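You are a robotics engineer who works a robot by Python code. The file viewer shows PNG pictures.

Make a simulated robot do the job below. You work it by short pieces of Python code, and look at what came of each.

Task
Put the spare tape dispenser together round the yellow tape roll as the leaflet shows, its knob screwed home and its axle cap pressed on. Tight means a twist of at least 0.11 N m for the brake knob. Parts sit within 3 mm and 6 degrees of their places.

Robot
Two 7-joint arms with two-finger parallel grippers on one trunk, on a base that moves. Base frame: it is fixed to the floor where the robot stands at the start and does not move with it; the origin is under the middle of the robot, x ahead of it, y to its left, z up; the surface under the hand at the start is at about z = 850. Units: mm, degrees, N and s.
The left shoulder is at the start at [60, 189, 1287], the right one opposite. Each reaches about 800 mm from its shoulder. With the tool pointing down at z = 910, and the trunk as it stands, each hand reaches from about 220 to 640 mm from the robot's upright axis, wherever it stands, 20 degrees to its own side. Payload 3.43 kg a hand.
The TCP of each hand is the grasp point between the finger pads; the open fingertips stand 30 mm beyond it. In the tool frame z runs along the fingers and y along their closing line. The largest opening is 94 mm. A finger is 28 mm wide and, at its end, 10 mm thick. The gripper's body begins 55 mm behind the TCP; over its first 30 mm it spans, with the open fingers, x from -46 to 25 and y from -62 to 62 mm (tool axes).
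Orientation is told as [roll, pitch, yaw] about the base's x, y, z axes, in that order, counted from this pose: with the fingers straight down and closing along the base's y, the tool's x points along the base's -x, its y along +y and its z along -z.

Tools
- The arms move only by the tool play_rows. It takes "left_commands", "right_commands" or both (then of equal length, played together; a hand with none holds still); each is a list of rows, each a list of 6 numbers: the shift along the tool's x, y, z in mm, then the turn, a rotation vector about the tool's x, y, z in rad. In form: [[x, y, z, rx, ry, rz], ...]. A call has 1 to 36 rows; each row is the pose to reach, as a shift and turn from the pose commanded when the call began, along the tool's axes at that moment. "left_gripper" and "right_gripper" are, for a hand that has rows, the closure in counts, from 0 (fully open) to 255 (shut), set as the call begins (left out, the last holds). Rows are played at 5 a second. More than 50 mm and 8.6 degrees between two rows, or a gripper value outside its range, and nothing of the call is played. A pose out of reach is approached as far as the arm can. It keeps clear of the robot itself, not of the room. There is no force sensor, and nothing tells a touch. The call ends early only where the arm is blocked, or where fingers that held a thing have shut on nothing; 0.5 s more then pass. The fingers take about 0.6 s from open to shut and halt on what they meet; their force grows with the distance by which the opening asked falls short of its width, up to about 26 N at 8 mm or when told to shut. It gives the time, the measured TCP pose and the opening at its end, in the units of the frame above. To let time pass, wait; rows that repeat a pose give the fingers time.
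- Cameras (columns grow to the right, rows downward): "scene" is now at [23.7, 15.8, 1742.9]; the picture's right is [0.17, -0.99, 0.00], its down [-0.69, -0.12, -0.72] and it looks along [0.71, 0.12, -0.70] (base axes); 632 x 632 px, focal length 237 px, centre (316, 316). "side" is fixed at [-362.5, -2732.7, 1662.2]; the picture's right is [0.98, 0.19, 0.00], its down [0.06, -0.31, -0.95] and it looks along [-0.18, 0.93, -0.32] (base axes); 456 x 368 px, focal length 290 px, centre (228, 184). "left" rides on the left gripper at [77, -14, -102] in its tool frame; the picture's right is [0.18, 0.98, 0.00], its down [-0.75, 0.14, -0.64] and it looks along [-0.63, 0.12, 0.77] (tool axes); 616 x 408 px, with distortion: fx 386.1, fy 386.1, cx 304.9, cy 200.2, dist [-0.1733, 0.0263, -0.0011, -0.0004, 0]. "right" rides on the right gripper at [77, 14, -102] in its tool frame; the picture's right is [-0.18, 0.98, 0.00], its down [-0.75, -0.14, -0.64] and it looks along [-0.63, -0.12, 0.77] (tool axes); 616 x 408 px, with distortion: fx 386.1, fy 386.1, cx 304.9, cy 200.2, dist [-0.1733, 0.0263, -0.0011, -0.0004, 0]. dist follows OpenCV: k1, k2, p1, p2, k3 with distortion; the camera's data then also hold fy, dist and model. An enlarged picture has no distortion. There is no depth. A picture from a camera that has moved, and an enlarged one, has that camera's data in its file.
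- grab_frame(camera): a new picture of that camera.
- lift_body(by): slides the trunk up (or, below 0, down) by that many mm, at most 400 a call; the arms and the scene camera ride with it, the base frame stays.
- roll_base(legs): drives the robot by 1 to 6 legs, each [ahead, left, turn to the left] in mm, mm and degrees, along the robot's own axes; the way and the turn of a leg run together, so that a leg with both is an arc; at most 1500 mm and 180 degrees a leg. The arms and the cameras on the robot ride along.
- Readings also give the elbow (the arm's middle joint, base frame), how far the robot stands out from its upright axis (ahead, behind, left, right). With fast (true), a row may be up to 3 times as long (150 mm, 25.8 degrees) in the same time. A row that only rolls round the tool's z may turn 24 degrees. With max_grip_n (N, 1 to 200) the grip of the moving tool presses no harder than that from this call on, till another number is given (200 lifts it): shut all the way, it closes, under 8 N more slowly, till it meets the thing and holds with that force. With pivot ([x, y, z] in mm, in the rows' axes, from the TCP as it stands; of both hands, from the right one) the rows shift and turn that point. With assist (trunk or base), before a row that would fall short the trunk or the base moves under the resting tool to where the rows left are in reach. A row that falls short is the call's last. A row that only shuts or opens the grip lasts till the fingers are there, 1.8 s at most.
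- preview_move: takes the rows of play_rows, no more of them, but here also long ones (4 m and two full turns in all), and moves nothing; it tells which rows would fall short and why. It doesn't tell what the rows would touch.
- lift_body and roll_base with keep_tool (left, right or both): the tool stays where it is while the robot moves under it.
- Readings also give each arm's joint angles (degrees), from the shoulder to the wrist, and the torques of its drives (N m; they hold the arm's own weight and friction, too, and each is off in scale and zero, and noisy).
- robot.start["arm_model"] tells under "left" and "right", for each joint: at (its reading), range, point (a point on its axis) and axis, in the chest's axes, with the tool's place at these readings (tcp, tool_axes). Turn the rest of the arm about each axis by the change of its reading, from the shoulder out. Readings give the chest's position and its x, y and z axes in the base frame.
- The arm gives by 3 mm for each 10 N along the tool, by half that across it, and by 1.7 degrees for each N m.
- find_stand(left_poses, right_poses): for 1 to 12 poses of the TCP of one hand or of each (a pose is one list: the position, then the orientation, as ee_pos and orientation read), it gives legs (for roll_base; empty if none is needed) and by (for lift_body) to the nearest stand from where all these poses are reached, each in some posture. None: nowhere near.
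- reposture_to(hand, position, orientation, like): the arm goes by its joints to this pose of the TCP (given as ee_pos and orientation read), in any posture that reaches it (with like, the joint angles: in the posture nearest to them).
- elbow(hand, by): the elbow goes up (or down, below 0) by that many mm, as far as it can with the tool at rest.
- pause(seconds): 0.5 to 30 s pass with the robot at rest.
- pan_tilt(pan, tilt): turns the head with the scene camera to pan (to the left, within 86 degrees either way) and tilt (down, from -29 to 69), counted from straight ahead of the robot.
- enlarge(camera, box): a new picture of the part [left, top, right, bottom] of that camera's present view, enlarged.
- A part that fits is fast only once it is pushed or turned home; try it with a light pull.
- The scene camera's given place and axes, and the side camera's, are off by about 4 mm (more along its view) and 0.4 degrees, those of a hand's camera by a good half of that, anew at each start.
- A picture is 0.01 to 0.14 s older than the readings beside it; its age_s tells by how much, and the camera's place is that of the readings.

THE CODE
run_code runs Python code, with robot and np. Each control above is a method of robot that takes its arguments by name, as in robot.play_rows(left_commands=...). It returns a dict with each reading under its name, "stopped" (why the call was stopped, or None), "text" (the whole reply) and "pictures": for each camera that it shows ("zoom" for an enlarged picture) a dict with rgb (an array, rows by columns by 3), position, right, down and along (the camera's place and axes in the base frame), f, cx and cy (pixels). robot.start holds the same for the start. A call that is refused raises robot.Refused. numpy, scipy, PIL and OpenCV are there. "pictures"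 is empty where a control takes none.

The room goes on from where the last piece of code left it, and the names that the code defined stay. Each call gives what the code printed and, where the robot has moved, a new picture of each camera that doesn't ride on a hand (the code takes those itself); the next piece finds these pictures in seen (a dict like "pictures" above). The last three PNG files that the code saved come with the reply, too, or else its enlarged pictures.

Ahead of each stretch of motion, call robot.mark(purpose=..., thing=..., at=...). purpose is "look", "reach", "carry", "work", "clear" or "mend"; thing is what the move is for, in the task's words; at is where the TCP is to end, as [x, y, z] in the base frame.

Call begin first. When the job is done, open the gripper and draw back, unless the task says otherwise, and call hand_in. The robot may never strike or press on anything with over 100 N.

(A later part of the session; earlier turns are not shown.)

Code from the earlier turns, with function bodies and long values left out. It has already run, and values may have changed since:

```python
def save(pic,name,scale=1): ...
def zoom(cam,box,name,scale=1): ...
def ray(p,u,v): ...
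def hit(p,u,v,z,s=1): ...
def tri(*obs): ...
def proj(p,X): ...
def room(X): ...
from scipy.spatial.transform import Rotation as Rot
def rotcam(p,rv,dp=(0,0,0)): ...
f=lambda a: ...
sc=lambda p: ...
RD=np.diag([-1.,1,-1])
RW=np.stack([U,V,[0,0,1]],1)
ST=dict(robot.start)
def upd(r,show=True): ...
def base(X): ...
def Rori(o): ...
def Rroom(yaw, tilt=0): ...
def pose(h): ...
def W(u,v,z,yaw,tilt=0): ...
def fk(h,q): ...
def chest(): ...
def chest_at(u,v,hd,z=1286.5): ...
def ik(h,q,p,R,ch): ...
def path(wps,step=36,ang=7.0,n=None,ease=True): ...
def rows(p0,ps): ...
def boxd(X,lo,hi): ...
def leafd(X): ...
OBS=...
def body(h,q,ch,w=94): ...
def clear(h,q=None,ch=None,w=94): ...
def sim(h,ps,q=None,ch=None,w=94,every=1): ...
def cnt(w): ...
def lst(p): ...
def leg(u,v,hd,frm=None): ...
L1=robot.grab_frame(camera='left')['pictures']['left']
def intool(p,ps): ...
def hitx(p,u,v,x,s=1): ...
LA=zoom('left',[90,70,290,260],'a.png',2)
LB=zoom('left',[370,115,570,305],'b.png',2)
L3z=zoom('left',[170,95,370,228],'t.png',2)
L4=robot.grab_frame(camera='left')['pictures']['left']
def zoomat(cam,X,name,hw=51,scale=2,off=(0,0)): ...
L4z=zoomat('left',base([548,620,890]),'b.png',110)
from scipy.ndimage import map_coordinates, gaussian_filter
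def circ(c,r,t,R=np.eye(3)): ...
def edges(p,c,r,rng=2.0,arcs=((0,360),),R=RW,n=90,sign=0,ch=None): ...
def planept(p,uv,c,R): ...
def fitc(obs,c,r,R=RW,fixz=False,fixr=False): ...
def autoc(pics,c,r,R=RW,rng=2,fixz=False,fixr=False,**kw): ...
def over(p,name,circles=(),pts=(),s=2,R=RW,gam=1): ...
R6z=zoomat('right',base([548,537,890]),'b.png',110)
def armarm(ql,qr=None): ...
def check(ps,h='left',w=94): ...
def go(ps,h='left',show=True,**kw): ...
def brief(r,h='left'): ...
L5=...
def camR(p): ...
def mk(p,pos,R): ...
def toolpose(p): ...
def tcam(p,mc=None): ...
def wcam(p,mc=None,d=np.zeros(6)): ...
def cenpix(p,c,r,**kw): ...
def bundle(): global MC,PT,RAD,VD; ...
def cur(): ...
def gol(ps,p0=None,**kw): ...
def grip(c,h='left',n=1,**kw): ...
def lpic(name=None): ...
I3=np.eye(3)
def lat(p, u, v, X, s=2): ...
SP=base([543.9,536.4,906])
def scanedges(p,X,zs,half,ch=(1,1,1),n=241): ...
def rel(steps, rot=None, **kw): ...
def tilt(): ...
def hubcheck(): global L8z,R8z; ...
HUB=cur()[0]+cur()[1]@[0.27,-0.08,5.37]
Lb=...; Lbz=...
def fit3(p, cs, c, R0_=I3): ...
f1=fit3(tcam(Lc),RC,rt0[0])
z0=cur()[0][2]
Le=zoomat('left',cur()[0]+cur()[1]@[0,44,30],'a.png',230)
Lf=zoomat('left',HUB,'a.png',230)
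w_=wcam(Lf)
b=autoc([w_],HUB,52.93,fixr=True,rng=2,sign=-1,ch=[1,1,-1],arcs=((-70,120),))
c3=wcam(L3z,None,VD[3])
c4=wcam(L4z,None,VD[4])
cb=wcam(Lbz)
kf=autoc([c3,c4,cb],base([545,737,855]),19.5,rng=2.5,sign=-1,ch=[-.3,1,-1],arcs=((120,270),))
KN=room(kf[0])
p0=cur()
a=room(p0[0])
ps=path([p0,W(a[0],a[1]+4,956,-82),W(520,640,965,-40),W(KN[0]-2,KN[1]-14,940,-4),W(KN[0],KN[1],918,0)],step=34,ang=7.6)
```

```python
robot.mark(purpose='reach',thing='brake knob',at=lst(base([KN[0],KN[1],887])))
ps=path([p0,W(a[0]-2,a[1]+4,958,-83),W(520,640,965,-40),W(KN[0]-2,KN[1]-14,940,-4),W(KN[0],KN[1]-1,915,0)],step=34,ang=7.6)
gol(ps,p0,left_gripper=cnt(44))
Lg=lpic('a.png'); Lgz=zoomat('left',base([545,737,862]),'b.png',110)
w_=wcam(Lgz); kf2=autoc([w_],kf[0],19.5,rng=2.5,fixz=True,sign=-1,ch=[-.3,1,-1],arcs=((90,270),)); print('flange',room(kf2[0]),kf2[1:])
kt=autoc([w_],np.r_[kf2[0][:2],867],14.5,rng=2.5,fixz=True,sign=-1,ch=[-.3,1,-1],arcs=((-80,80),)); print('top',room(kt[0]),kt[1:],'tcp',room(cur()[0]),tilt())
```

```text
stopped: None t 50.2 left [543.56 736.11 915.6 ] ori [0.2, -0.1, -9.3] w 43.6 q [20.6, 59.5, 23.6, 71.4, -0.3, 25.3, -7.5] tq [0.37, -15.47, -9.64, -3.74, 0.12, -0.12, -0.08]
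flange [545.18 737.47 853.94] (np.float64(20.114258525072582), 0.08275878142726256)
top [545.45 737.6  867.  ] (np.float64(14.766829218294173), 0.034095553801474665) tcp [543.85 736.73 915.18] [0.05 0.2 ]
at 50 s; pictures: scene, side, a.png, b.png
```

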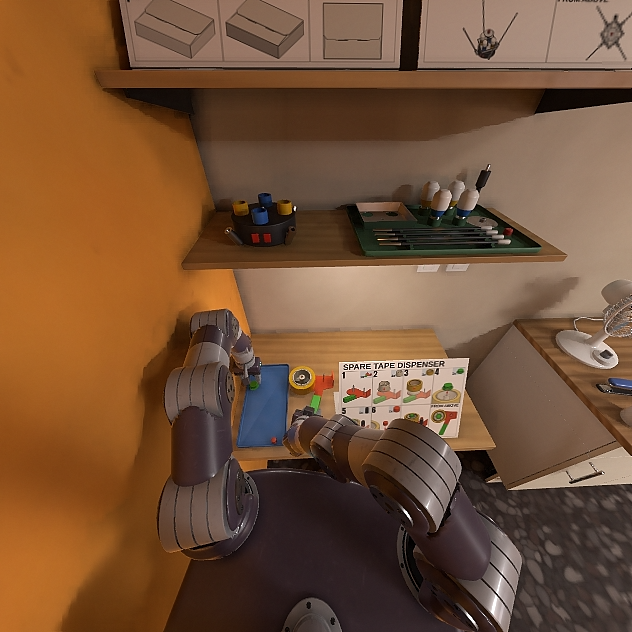

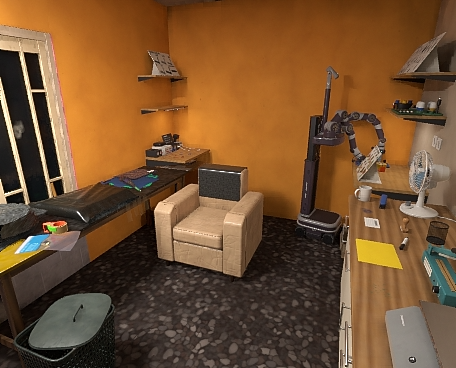

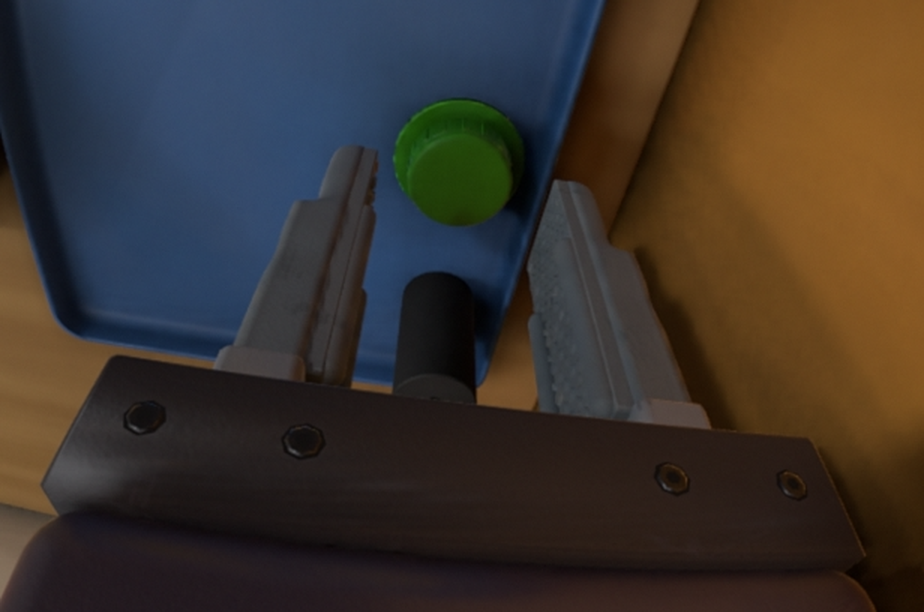

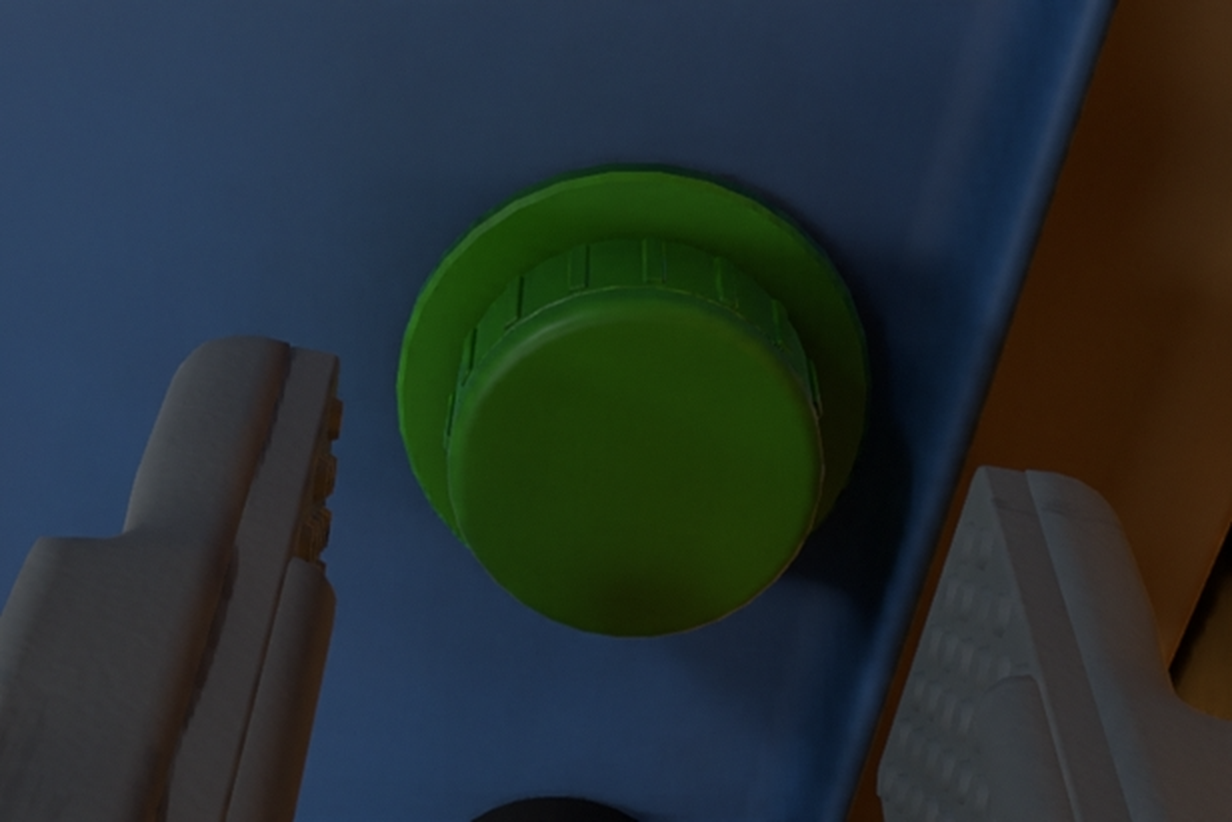

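```python
c1=wcam(L1,None,VD[1]);c5=wcam(L5,None,VD[5]);c4f=wcam(L4,None,VD[4])
for zz in(856,860,864):
    print(zz,'g',room(hit(w_,1105,0,zz,2)),room(hit(w_,835,820,zz,2)),'3',room(hit(c3,1120,0,zz,2)),room(hit(c3,925,685,zz,2)),'1',room(hit(c1,845,20,zz,1.5)),room(hit(c1,730,258,zz,1.5)))
print('rim by right camera',lat(R6z,1012,226,base([632,597,860])),lat(R6z,992,150,base([632,597,860])))
over(w_,'a.png',[(base([545.2,737.5,853]),20),(base([545.2,737.5,855.5]),20),(base([545.2,737.5,855.5]),15),(base([545.2,737.5,866.5]),15)],[base([u,v,z_]) for u in(520,545,570) for v,z_ in((762,853),(765,860))],gam=.55)
Sg=zoomat('scene',base([560,745,870]),'b.png',27,1.5)
Sk=zoomat('scene',base([544,510,890]),'c.png',27,1.5)
```

```text
856 g [505.69 765.51 856.  ] [584.04 765.11 856.  ] 3 [457.17 764.32 856.  ] [627.91 763.35 856.  ] 1 [312.59 763.8  856.  ] [527.99 768.23 856.  ]
860 g [504.69 764.42 860.  ] [581.08 764.02 860.  ] 3 [455.51 763.5  860.  ] [624.56 762.53 860.  ] 1 [312.36 760.98 860.  ] [525.64 765.37 860.  ]
864 g [503.69 763.32 864.  ] [578.13 762.93 864.  ] 3 [453.84 762.67 864.  ] [621.22 761.72 864.  ] 1 [312.12 758.17 864.  ] [523.28 762.51 864.  ]
rim by right camera [  1.25 867.85] [  0.56 855.77]
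at 50 s; pictures: a.png, b.png, c.png
```

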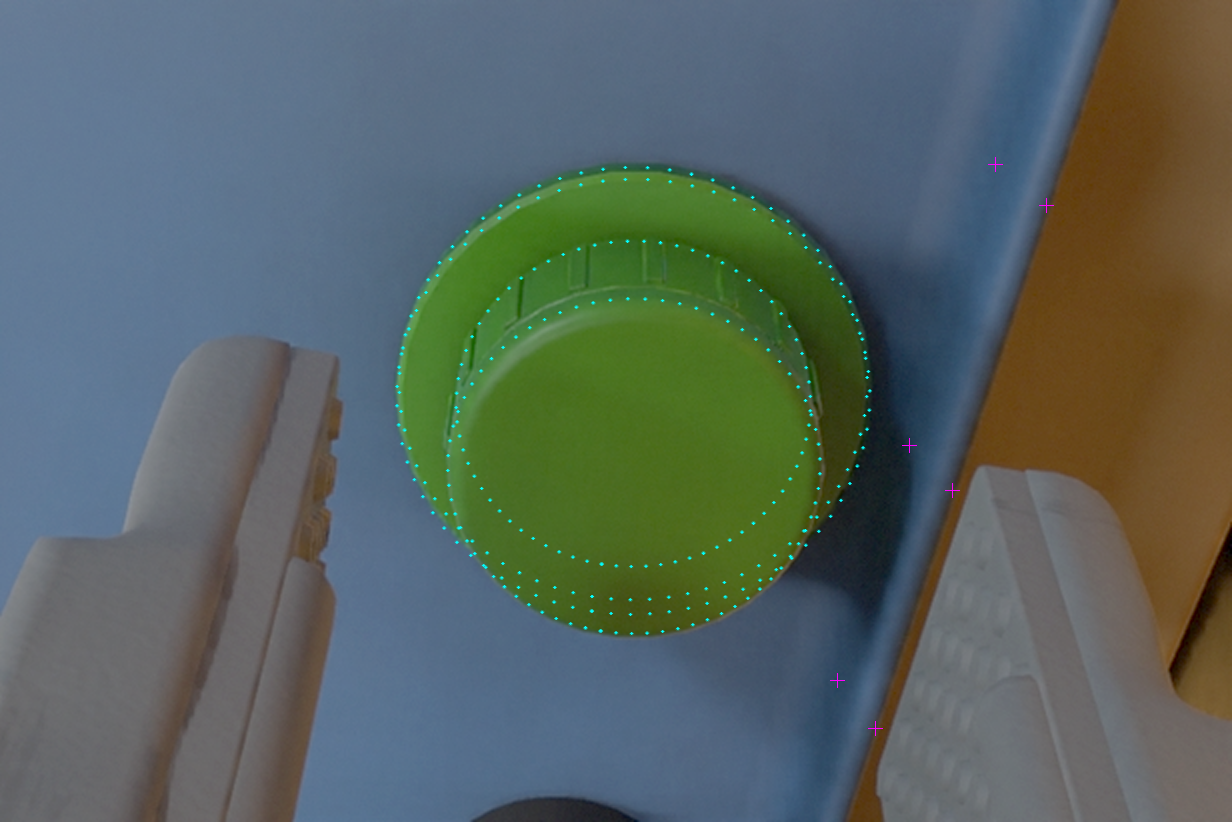

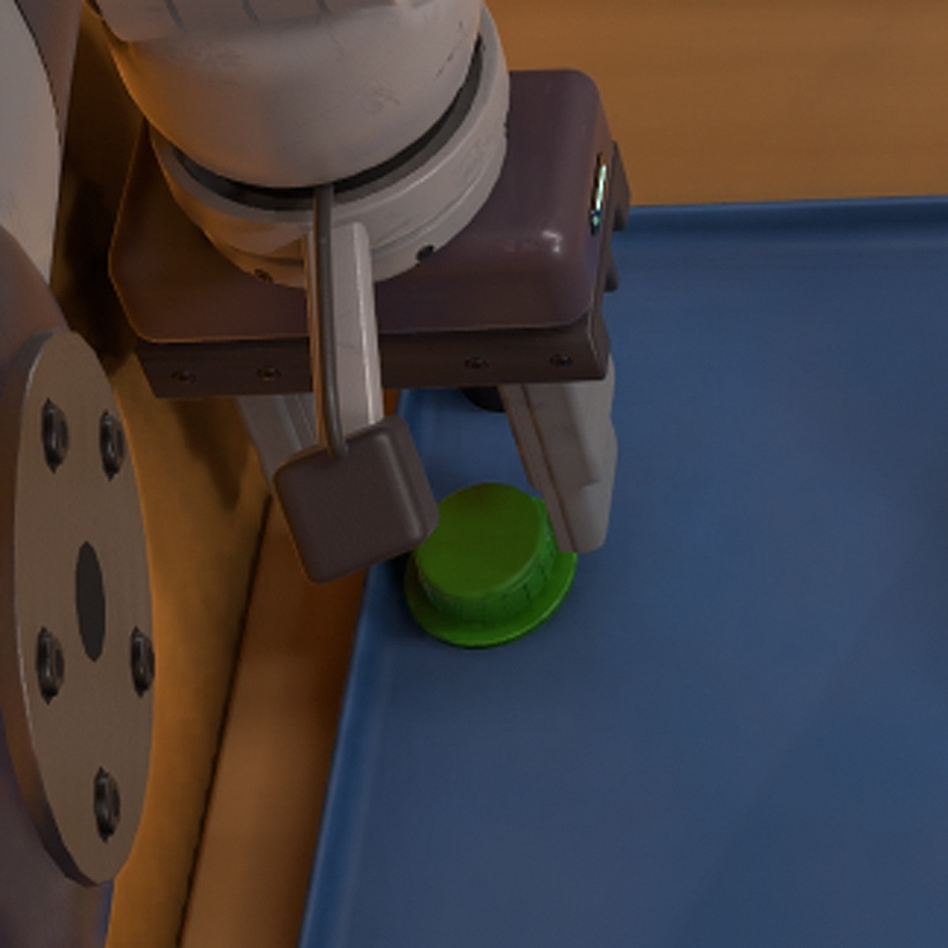

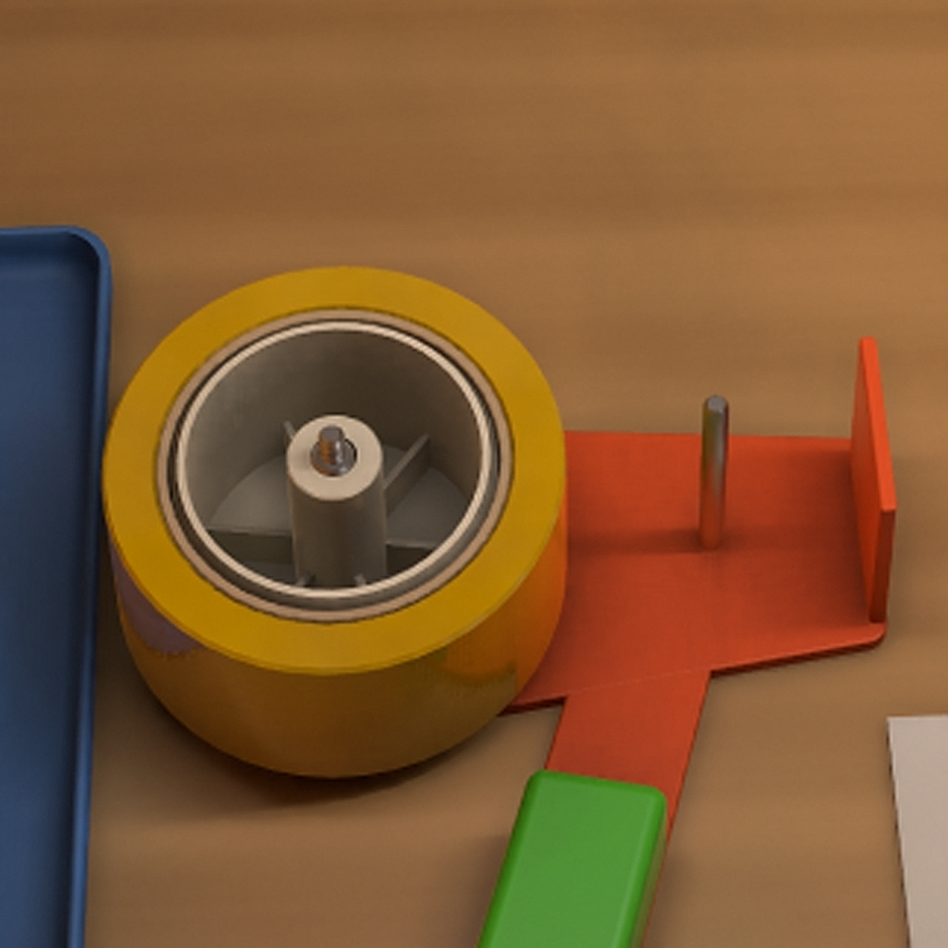

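```python
cg=wcam(Lg)
print('roller near edge',room(hit(cg,438,272,853,1.5)),'top',room(tri((c3,847,724,2),(c5,788,64,1.5),(cg,434,399,1.5))[0]))
KN=np.array([545.3,737.5]); p0=cur()
ps=path([p0,W(539,726,916,25),W(540,727,913,60),W(KN[0],KN[1],903,90),W(KN[0],KN[1],887,90)],step=14,ang=8)
if check(ps,w=40):
    gol(ps,p0,left_gripper=cnt(39))
    Lh=lpic('a.png'); Lhz=zoomat('left',base([545,737,860]),'b.png',110)
    G=[-.3,1,-1]
    k0=autoc([tcam(Lhz)],np.array([0,0,34.]),20.1,R=I3,rng=2.5,fixz=True,sign=-1,ch=G,arcs=((-55,55),)); k0t=autoc([tcam(Lhz)],np.array([0,0,20.]),14.8,R=I3,rng=2.5,fixz=True,sign=-1,ch=G,arcs=((110,250),)); print(k0,k0t,room(cur()[0]),tilt())
```

```text
roller near edge [588.79 738.2  853.  ] top [604.22 740.71 898.82]
check 15 rows {'lwall': (-6, 'body'), 'table': (6, 'fing')} arm (113, 'cam', 'body') q [21. 65. 23. 67. -0. 25. 82.] e 0.1 every row is in reach
Traceback (most recent call last):
  File "code40", line 7, in <module>
    gol(ps,p0,left_gripper=cnt(39))
    ~~~^^^^^^^^^^^^^^^^^^^^^^^^^^^^
  File "code26", line 5, in gol
    r=robot.play_rows(left_commands=rows(p0 or cur(),ps),**kw); upd(r,False); brief(r); return r
Refused: row 10 steps farther than a row can; nothing moved
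at 50 s; pictures: scene, side
```

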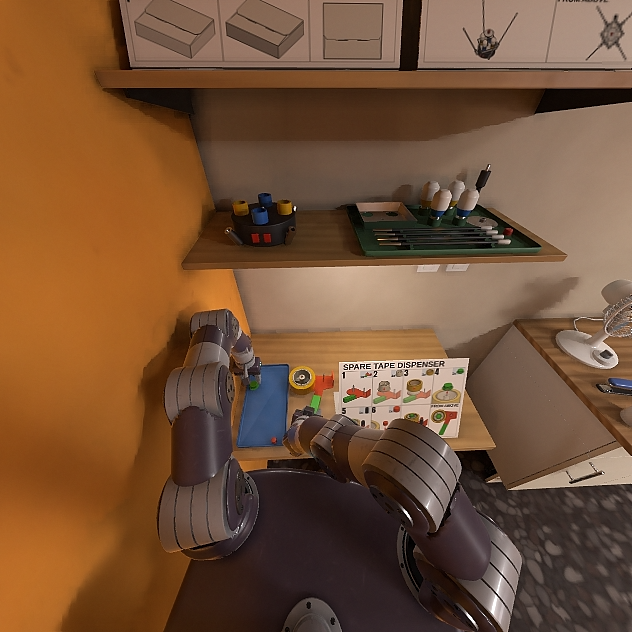

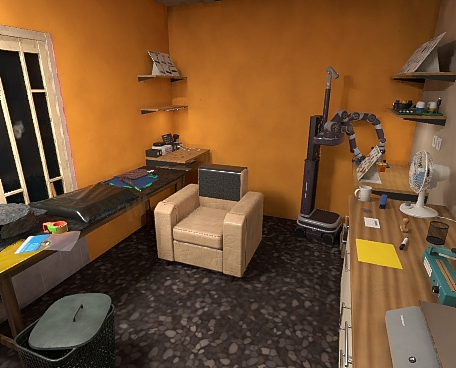

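```python
_path=path
def path(wps,step=36,ang=8.0,n=None,ease=True):
    D=[wps[0]]+_path(wps,step,ang,n=400,ease=False); P=np.array([d[0] for d in D]); Rs=Rot.from_matrix(np.array([d[1] for d in D]))
    ds=np.maximum(np.linalg.norm(np.diff(P,axis=0),axis=1)/step,np.degrees((Rs[:-1].inv()*Rs[1:]).magnitude())/ang); s=np.r_[0,np.cumsum(ds)]
    if n is None: n=max(int(np.ceil(s[-1]))+2,4)
    w=np.ones(n)
    if n>=4: w[0]=w[-1]=0.3; w[1]=w[-2]=0.72
    t=np.cumsum(w)/w.sum()*s[-1]; return [D[int(np.abs(s-x).argmin())] for x in t[:-1]]+[wps[-1]]
def body(h,q,ch,w=94):
    t,R,pts,ax=fk(h,q); out=[]
    for a,b,r,n in[(1,2,55,'up1'),(2,3,50,'up2'),(3,5,37,'fore'),(5,6,40,'wrist')]:
        for s in np.linspace(0,1,12): out.append((pts[a]*(1-s)+pts[b]*s,r,n))
    sy=-14 if h=='left' else 14
    T=[([x,y,z_],0,'body') for x,y in((25,49),(25,-49),(-25,49),(-25,-49),(-46,20),(-46,-20)) for z_ in(-55,-95)]+[([x,s*(w/2+th_),z_],0,'fing') for x in(-14,14) for s in(-1,1) for z_,th_ in((30,10),(0,15),(-50,16))]+[([85,sy,-110],21,'cam'),([55,sy,-118],10,'cam')]
    out+=[(t+R@np.array(p),r,n) for p,r,n in T]
    return np.array([RW.T@(ch[0]+ch[1]@o[0]) for o in out]),np.array([o[1] for o in out]),[o[2] for o in out]
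OBS['lwall']=lambda X:795-X[:,1]
ps=path([p0,W(539,726,916,25),W(540,727,913,60),W(KN[0],KN[1],903,90),W(KN[0],KN[1],887,90)],step=12,ang=8)
G=[-.3,1,-1]
if check(ps,w=40):
    gol(ps,p0,left_gripper=cnt(39))
    Lh=lpic('a.png'); Lhz=zoomat('left',base([545,737,860]),'b.png',110)
    k0=autoc([tcam(Lhz)],np.array([0,0,34.]),20.1,R=I3,rng=2.5,fixz=True,sign=-1,ch=G,arcs=((-55,55),)); k0t=autoc([tcam(Lhz)],np.array([0,0,20.]),14.8,R=I3,rng=2.5,fixz=True,sign=-1,ch=G,arcs=((110,250),)); print(k0,k0t,room(cur()[0]),tilt())
```

```text
check 15 rows {'lwall': (9, 'body'), 'table': (6, 'fing')} arm (124, 'up1', 'up2') q [21. 65. 23. 67. -0. 25. 82.] e 0.1 every row is in reach
stopped: None t 53.4 left [544.97 737.97 887.6 ] ori [0.0, -0.2, 80.7] w 39.5 q [20.7, 64.7, 23.5, 66.9, -0.3, 25.0, 82.3] tq [0.19, -15.44, -9.16, -3.27, 0.06, -0.15, -0.04]
(array([ 0.62,  1.24, 34.  ]), np.float64(19.458619684774025), 0.04380062346057301) (array([-0.49,  1.45, 20.  ]), np.float64(14.722880594990716), 0.019128039071006242) [545.73 737.67 887.18] [-0.06  0.11]
at 53 s; pictures: scene, side, a.png, b.png
```

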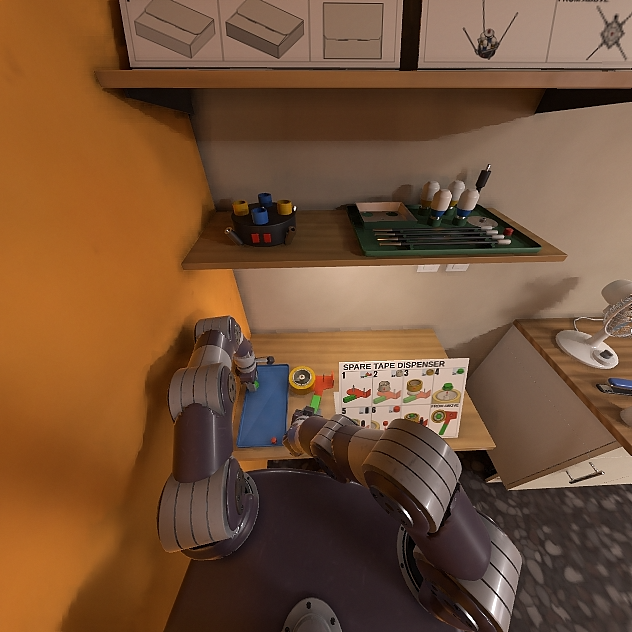

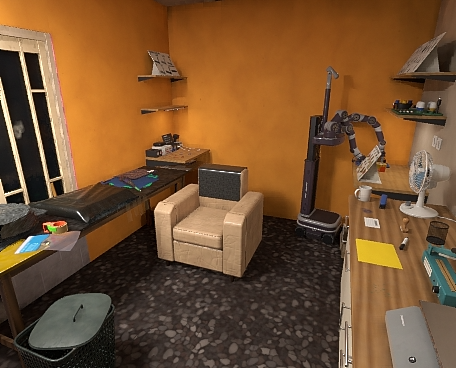

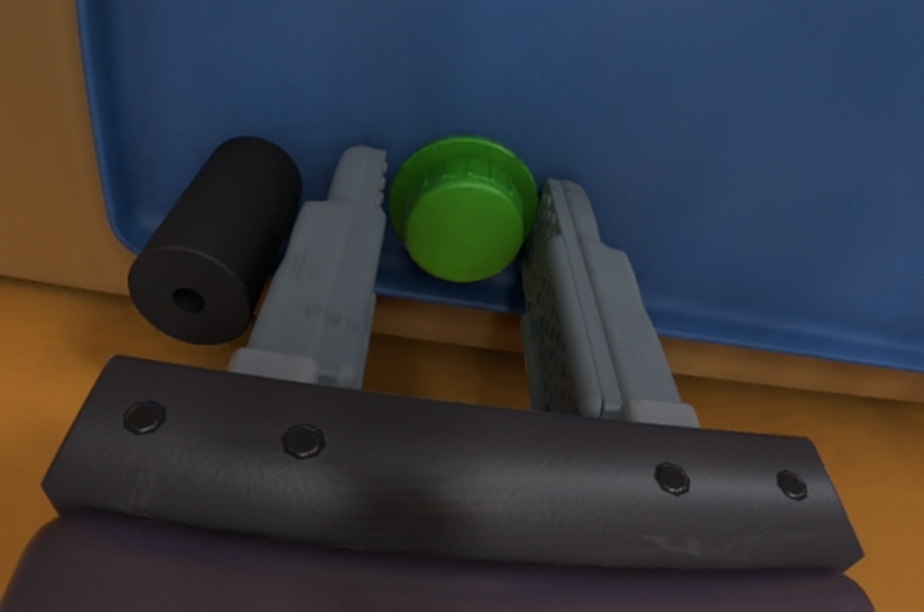

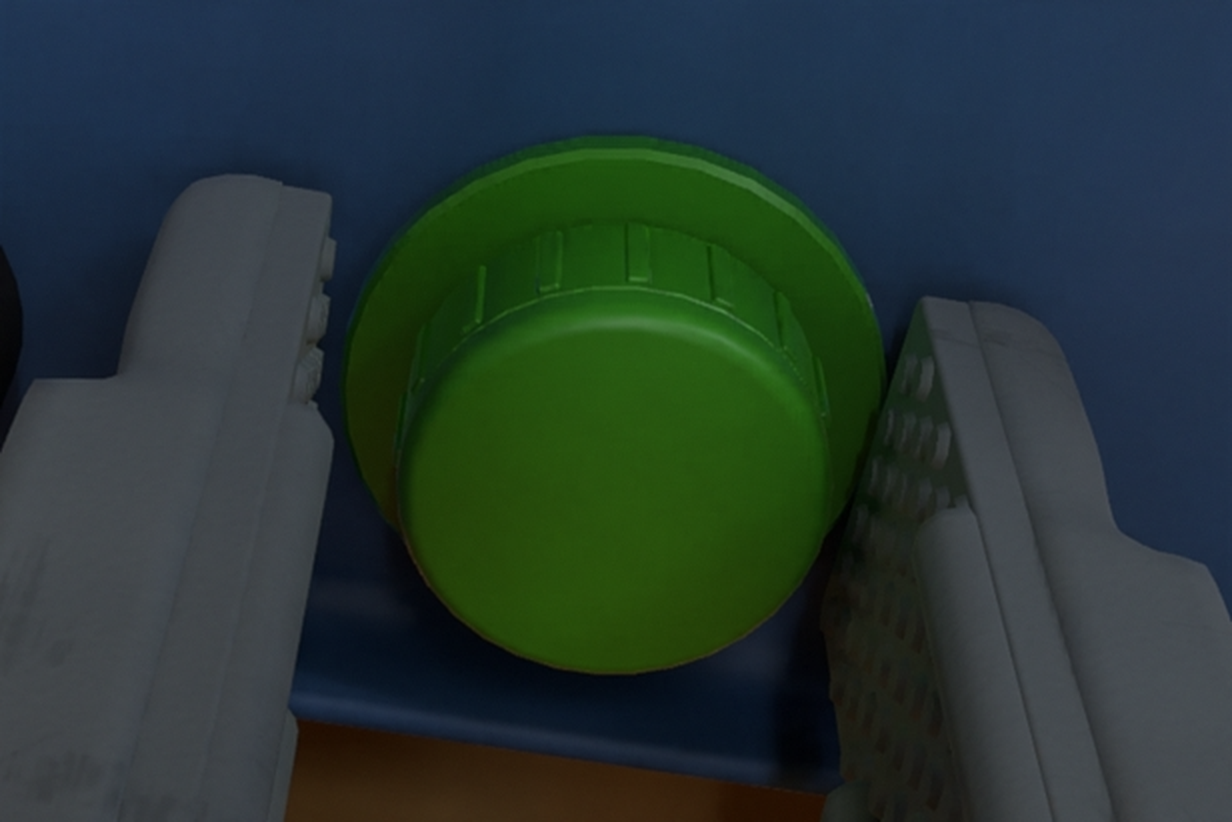

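```python
a1,a2=hit(tcam(Lhz),331,195,30,2),hit(tcam(Lhz),923,297,30,2); b1,b2=hit(tcam(LA),612,110,30,2),hit(tcam(LB),415,97,30,2)
print(a1,a2,b1,b2,'scale',((b2-b1)[1]-(a2-a1)[1])/(93.9-39.5))
ft=autoc([tcam(Lhz)],np.array([0,1.3,31.3]),20,R=I3,rng=1.2,fixr=True,sign=-1,ch=[0,1,0],arcs=((-100,70),)); print('flange top edge',ft)
Lro=zoomat('left',base([602,739,880]),'t.png',120)
print('roller top',[room(x) if i==0 else x for i,x in enumerate(tri((c3,847,724,2),(c5,788,64,1.5),(wcam(Lh),188,300,1.5)))])
grip(255,n=2)
Li=zoomat('left',base([545,737,860]),'b.png',110)
k1=autoc([tcam(Li)],np.array([0,0,31.3]),20,R=I3,rng=1.2,fixz=True,sign=-1,ch=[0,1,0],arcs=((-45,45),)); k1t=autoc([tcam(Li)],np.array([0,0,20.]),14.8,R=I3,rng=2,fixz=True,sign=-1,ch=G,arcs=((110,250),)); print(k1,k1t)
```

```text
[ 13.84 -20.67  30.  ] [13.82 20.58 30.  ] [ 13.67 -47.98  30.  ] [13.47 47.86 30.  ] scale 1.003531938334608
flange top edge (array([-0.82,  1.66, 34.12]), 20, 0.07645761910849558)
roller top [array([600.58, 739.85, 903.67]), [0.7, 0.3, 0.7]]
stopped: None t 54.1 left [544.79 737.84 888.1 ] ori [0.2, 0.0, 80.6] w 29.1 q [20.7, 64.7, 23.4, 66.9, -0.2, 25.2, 82.2] tq [-0.48, -14.44, -8.95, -3.54, 0.06, -0.22, -0.01]
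(array([ 0.69, -0.11, 31.3 ]), np.float64(19.916898560589928), 0.029424615939884546) (array([-0.59,  0.11, 20.  ]), np.float64(14.617364708819311), 0.034485877023124445)
at 54 s; pictures: scene, side, t.png, b.png
```

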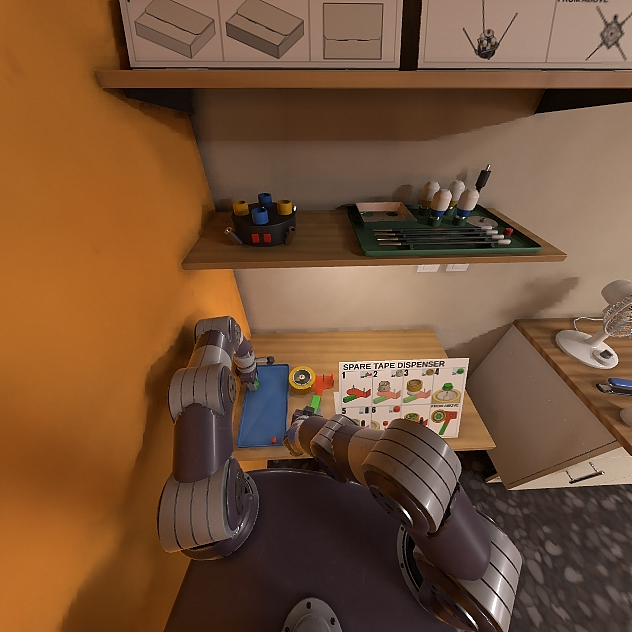

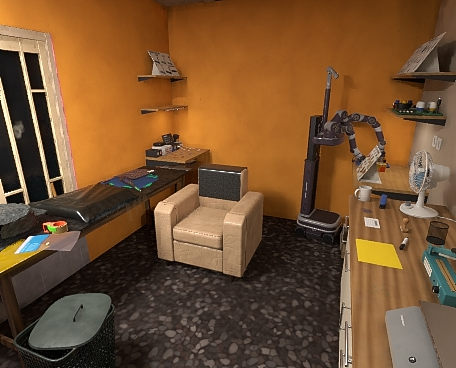

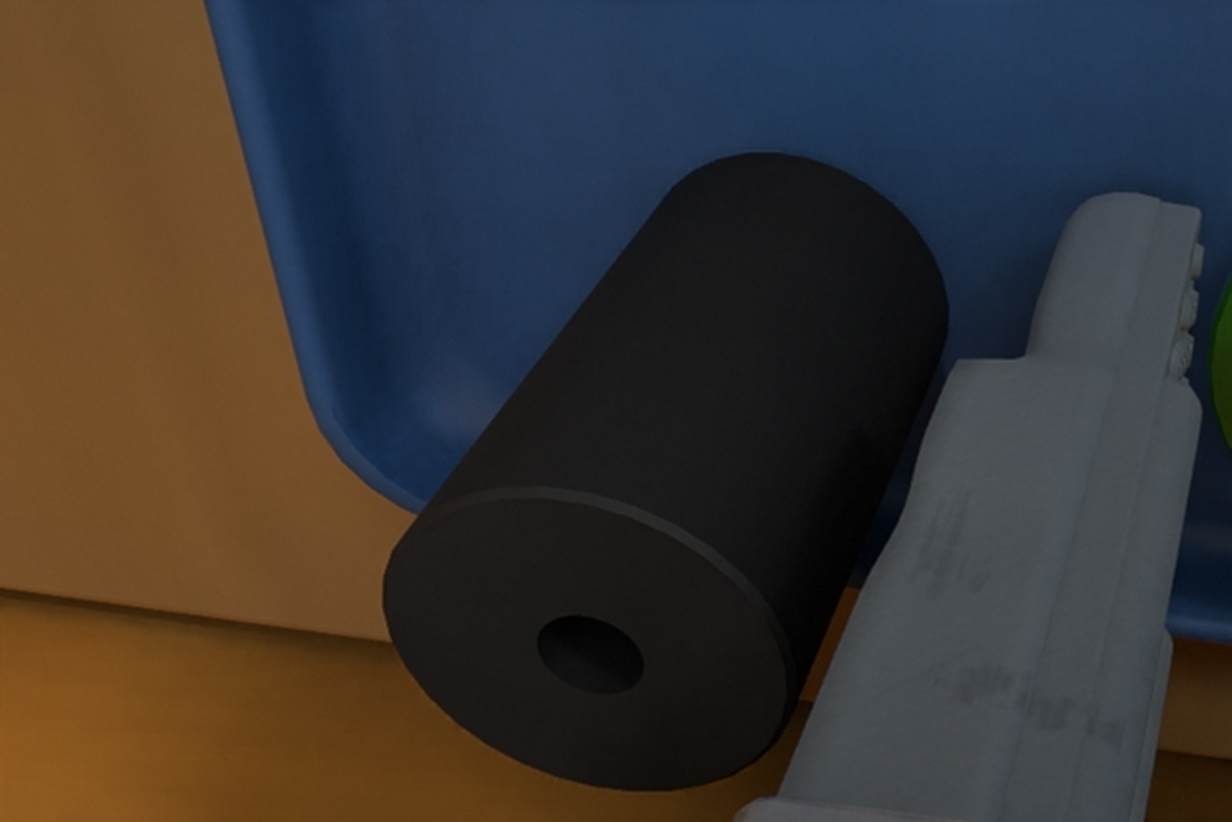

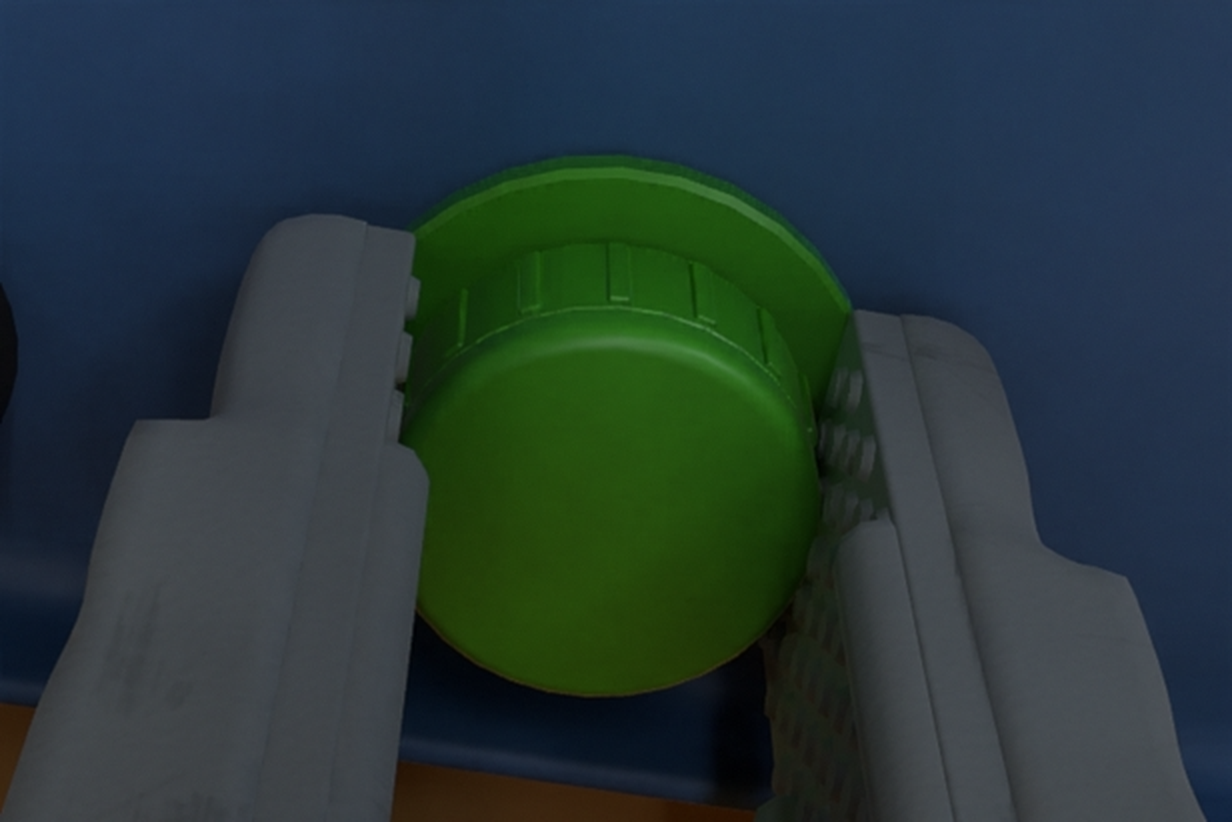

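```python
p0=cur(); a=room(p0[0]); H=room(HUB)
ps=path([p0,W(a[0],a[1]-4,920,90),W(544,680,962,98),W(H[0],H[1]+22,968,117),W(H[0],H[1],953.5,120)],step=32)
if check(ps,w=30):
    robot.mark(purpose='carry',thing='brake knob',at=lst(base([H[0],H[1],945])))
    gol(ps,p0)
def knobcheck():
    global Lj,Rj
    Lj=zoomat('left',HUB,'a.png',190); Rj=zoomat('right',base([544,548,918]),'b.png',60); t,R=toolpose(Lj); T=tcam(Lj)
    hr=autoc([T],R.T@(HUB-t),33.9,R=R.T@Rot.from_matrix(R@RD).from_euler('z',Rot.from_matrix(R@RD).as_euler('xyz')[2]).as_matrix()@RD,fixr=True,rng=1.8,sign=1,arcs=((-50,50),(150,190)))
    kt=autoc([T],np.array([-.5,0,20.]),14.7,R=I3,rng=2,fixz=True,sign=-1,ch=[-1,1,0],arcs=((110,250),))
    print('hub rim in tool',hr[0],round(hr[2],2),'world',room(t+R@hr[0]),'knob top in tool',kt,'knob bottom world',room(t+R@[-.4,0,34]),'tilt',tilt())
knobcheck()
```

```text
check 10 rows {'lwall': (11, 'body'), 'table': (17, 'fing')} arm (90, 'fing', 'fing') q [ -5.  56.  22.  71.  -0.  31. 137.] e 0.1 every row is in reach
stopped: None t 56.6 left [542.46 536.69 953.4 ] ori [0.0, 0.1, 110.0] w 29.1 q [-4.7, 55.5, 22.5, 71.2, -0.1, 30.5, 136.9] tq [0.07, -15.57, -10.06, -4.17, 0.18, -0.17, -0.06]
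hub rim in tool [ 0.01 -1.03 45.55] 0.07 world [543.92 537.34 908.02] knob top in tool (array([-0.03, -0.04, 20.  ]), np.float64(14.921294164276398), 0.09482162802836314) knob bottom world [542.81 537.22 919.57] tilt [ 0.06 -0.14]
at 57 s; pictures: scene, side, a.png, b.png
```

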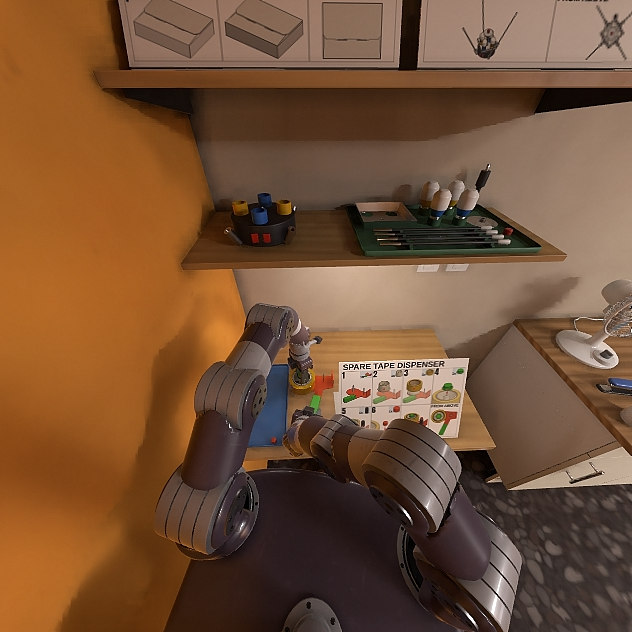

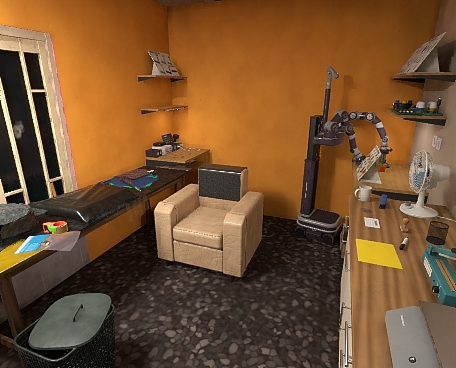

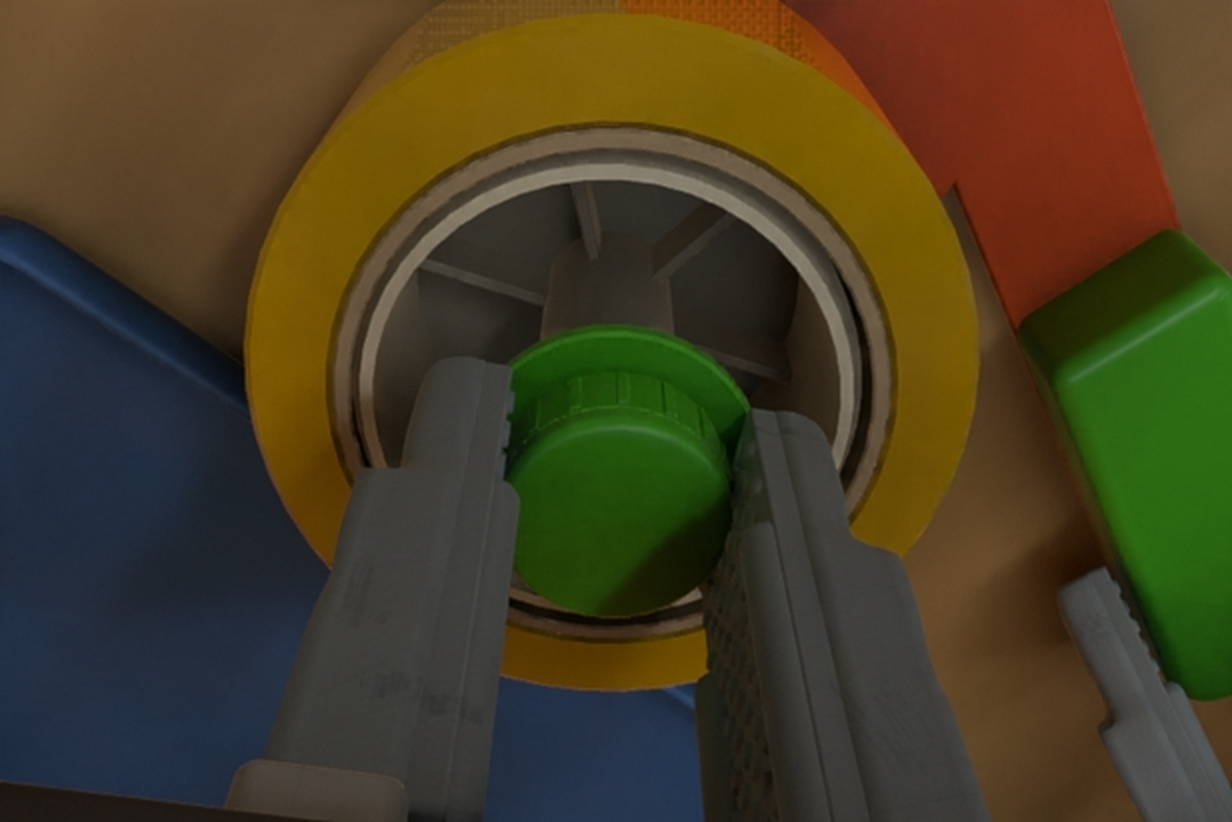

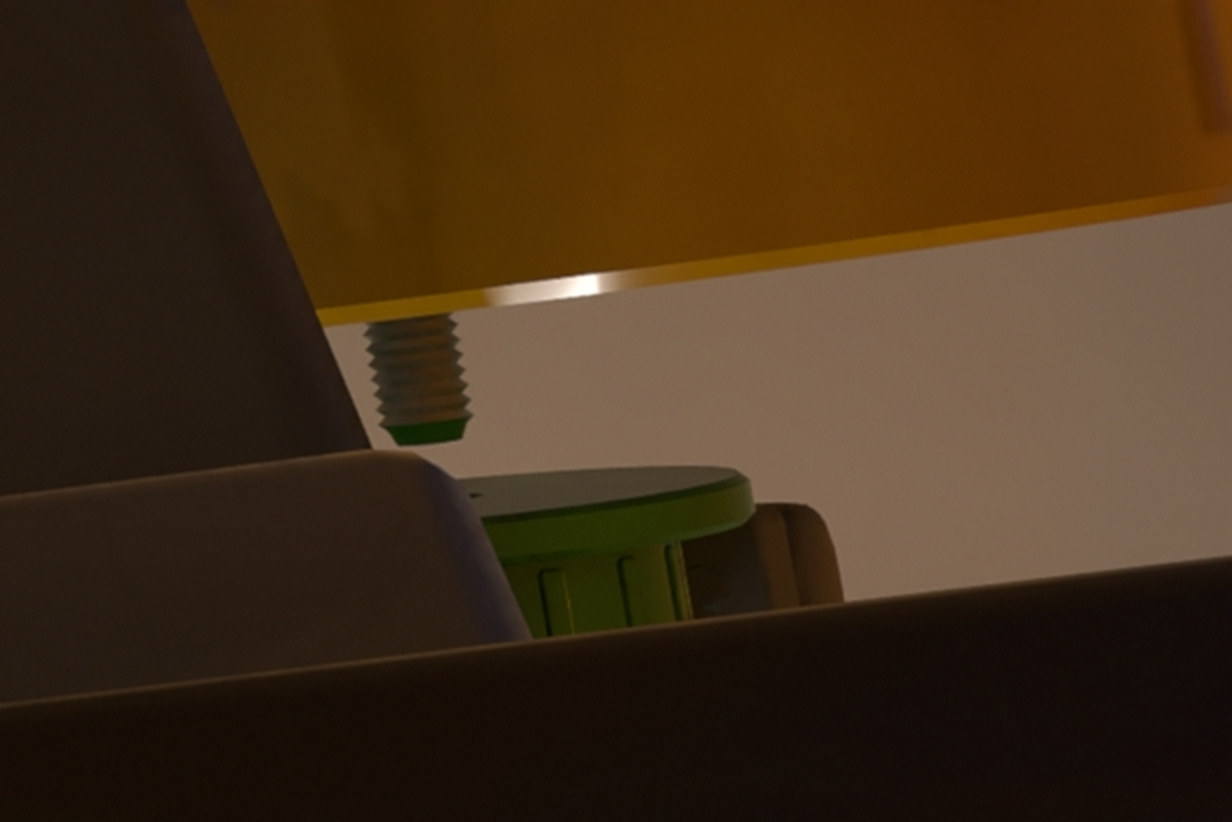

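```python
print('stud',lat(Rj,431,443,SP),lat(Rj,473,418,SP),lat(Rj,379,426,SP),'bore edge',lat(Rj,483,495,SP),'flange',lat(Rj,752,492,SP),'head',lat(Rj,688,580,SP))
t,R=toolpose(Lj); w_=wcam(Lj)
for zz in(905,906,907):
    hr=autoc([w_],np.r_[HUB[:2],zz],33.9,fixz=True,rng=1.8,sign=1,arcs=((225,375),)); ro=autoc([w_],hr[0],40.5,fixz=True,rng=1.2,sign=-1,ch=[0,0,1],arcs=((225,375),(95,130))); print(room(hr[0]),hr[1:],room(ro[0]),ro[1:])
print('knob',room(t+R@[-.3,0,34]))
```

```text
stud [  1.75 919.98] [  4.64 918.62] [ -1.34 918.46] bore edge [  4.44 923.82] flange [ 20.67 925.29] head [ 15.99 930.65]
[543.2 538.1 905. ] (np.float64(34.08756463475382), 0.03543429095633499) [542.34 537.93 905.  ] (np.float64(40.634200203224935), 0.05048836267050305)
[543.54 537.67 906.  ] (np.float64(33.85115484689364), 0.033833638095863705) [542.69 537.52 906.  ] (np.float64(40.35916270339405), 0.052875267634188816)
[543.87 537.28 907.  ] (np.float64(33.642365256610304), 0.034676284341575325) [543.04 537.12 907.  ] (np.float64(40.095445970249315), 0.05727766442928939)
knob [542.86 537.13 919.57]
at 57 s; pictures: none, as the robot has not moved
```

```python
def kview(name='b.png'):
    global Rj
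    Rj=zoomat('right',base([544,548,918]),name,60); return Rj
def tq(n=12):
    return np.array(ST['left_joint torques'])
z0=cur()[0][2]
rel([[0.5,0.5,-2],[0.5,0.5,-4],[0.5,0.5,-6],[0.5,0.5,-8.5]])
print('moved',z0-cur()[0][2]); kview()
```

```text
stopped: None t 57.5 left [543.94 537.55 947.5 ] ori [0.0, 0.1, 110.0] w 29.1 q [-4.6, 56.7, 22.4, 70.3, -0.1, 30.4, 136.8] tq [-0.32, -12.0, -8.62, -3.99, 0.03, -0.53, 0.08]
moved 5.529713955680222
at 58 s; pictures: scene, side, b.png
```

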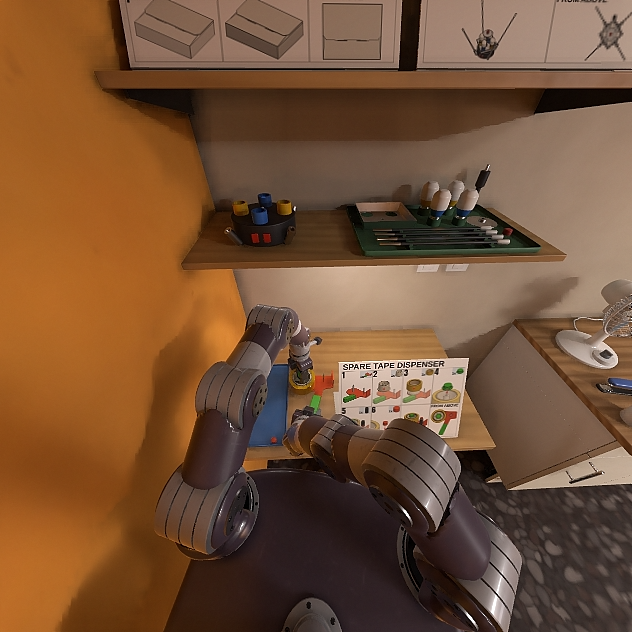

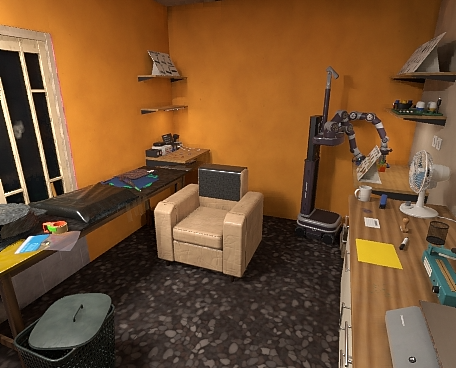

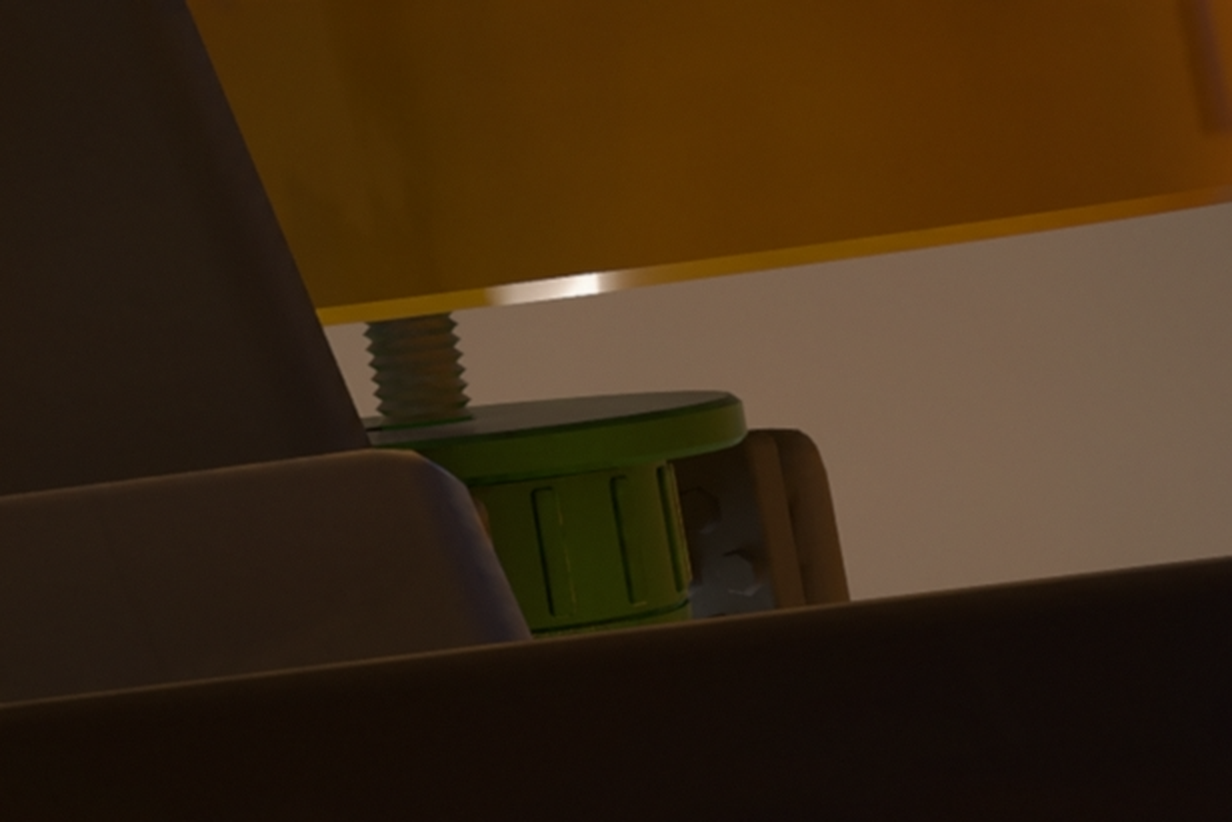

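```python
def turn(deg,dz=0,per=20,dxy=(0,0),**kw):
    n=int(np.ceil(abs(deg)/per))+1; w=np.ones(n); w[0]=w[-1]=.5; f=np.cumsum(w)/w.sum(); R=cur()[1]; d=R.T@base([dxy[0],dxy[1],-dz])
    r=robot.play_rows(left_commands=[list(map(float,np.r_[d*x,0,0,np.radians(deg)*x])) for x in f],**kw); upd(r,False); brief(r); return r
def kheight(p):
    # lower edge of the flange's rim where it stands against the wall, and the flange's outer edge
    o=np.array(p['position']);h=SP[:2]-o[:2];h/=np.linalg.norm(h);l=np.array([-h[1],h[0],0]); zs=np.arange(911.8,932,0.03); im=gaussian_filter(p['rgb'].astype(float),(.7,.7,0))
    uv=proj(p,np.c_[np.tile(SP[:2]+19*l[:2],(len(zs),1)),zs]); v=map_coordinates(im[...,0],[uv[:,1]-.5,uv[:,0]-.5],order=2); return zs[np.gradient(v).argmin()]
print('h0',kheight(Rj))
robot.mark(purpose='work',thing='brake knob',at=lst(base([H[0],H[1],940])))
turn(120,0.4)
kview(); print('h',kheight(Rj),room(cur()[0]))
Lk=zoomat('left',HUB+[0,0,12],'a.png',190)
```

```text
h0 918.6099999999938
stopped: None t 59.3 left [543.41 537.05 943.3 ] ori [-0.4, -0.2, -9.7] w 28.8 q [-4.6, 56.6, 23.4, 69.8, 0.2, 29.8, 16.7] tq [-0.7, -14.71, -9.92, -3.95, 0.11, 0.04, -0.03]
h 914.1999999999978 [543.46 536.35 944.08]
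at 59 s; pictures: scene, side, b.png, a.png
```

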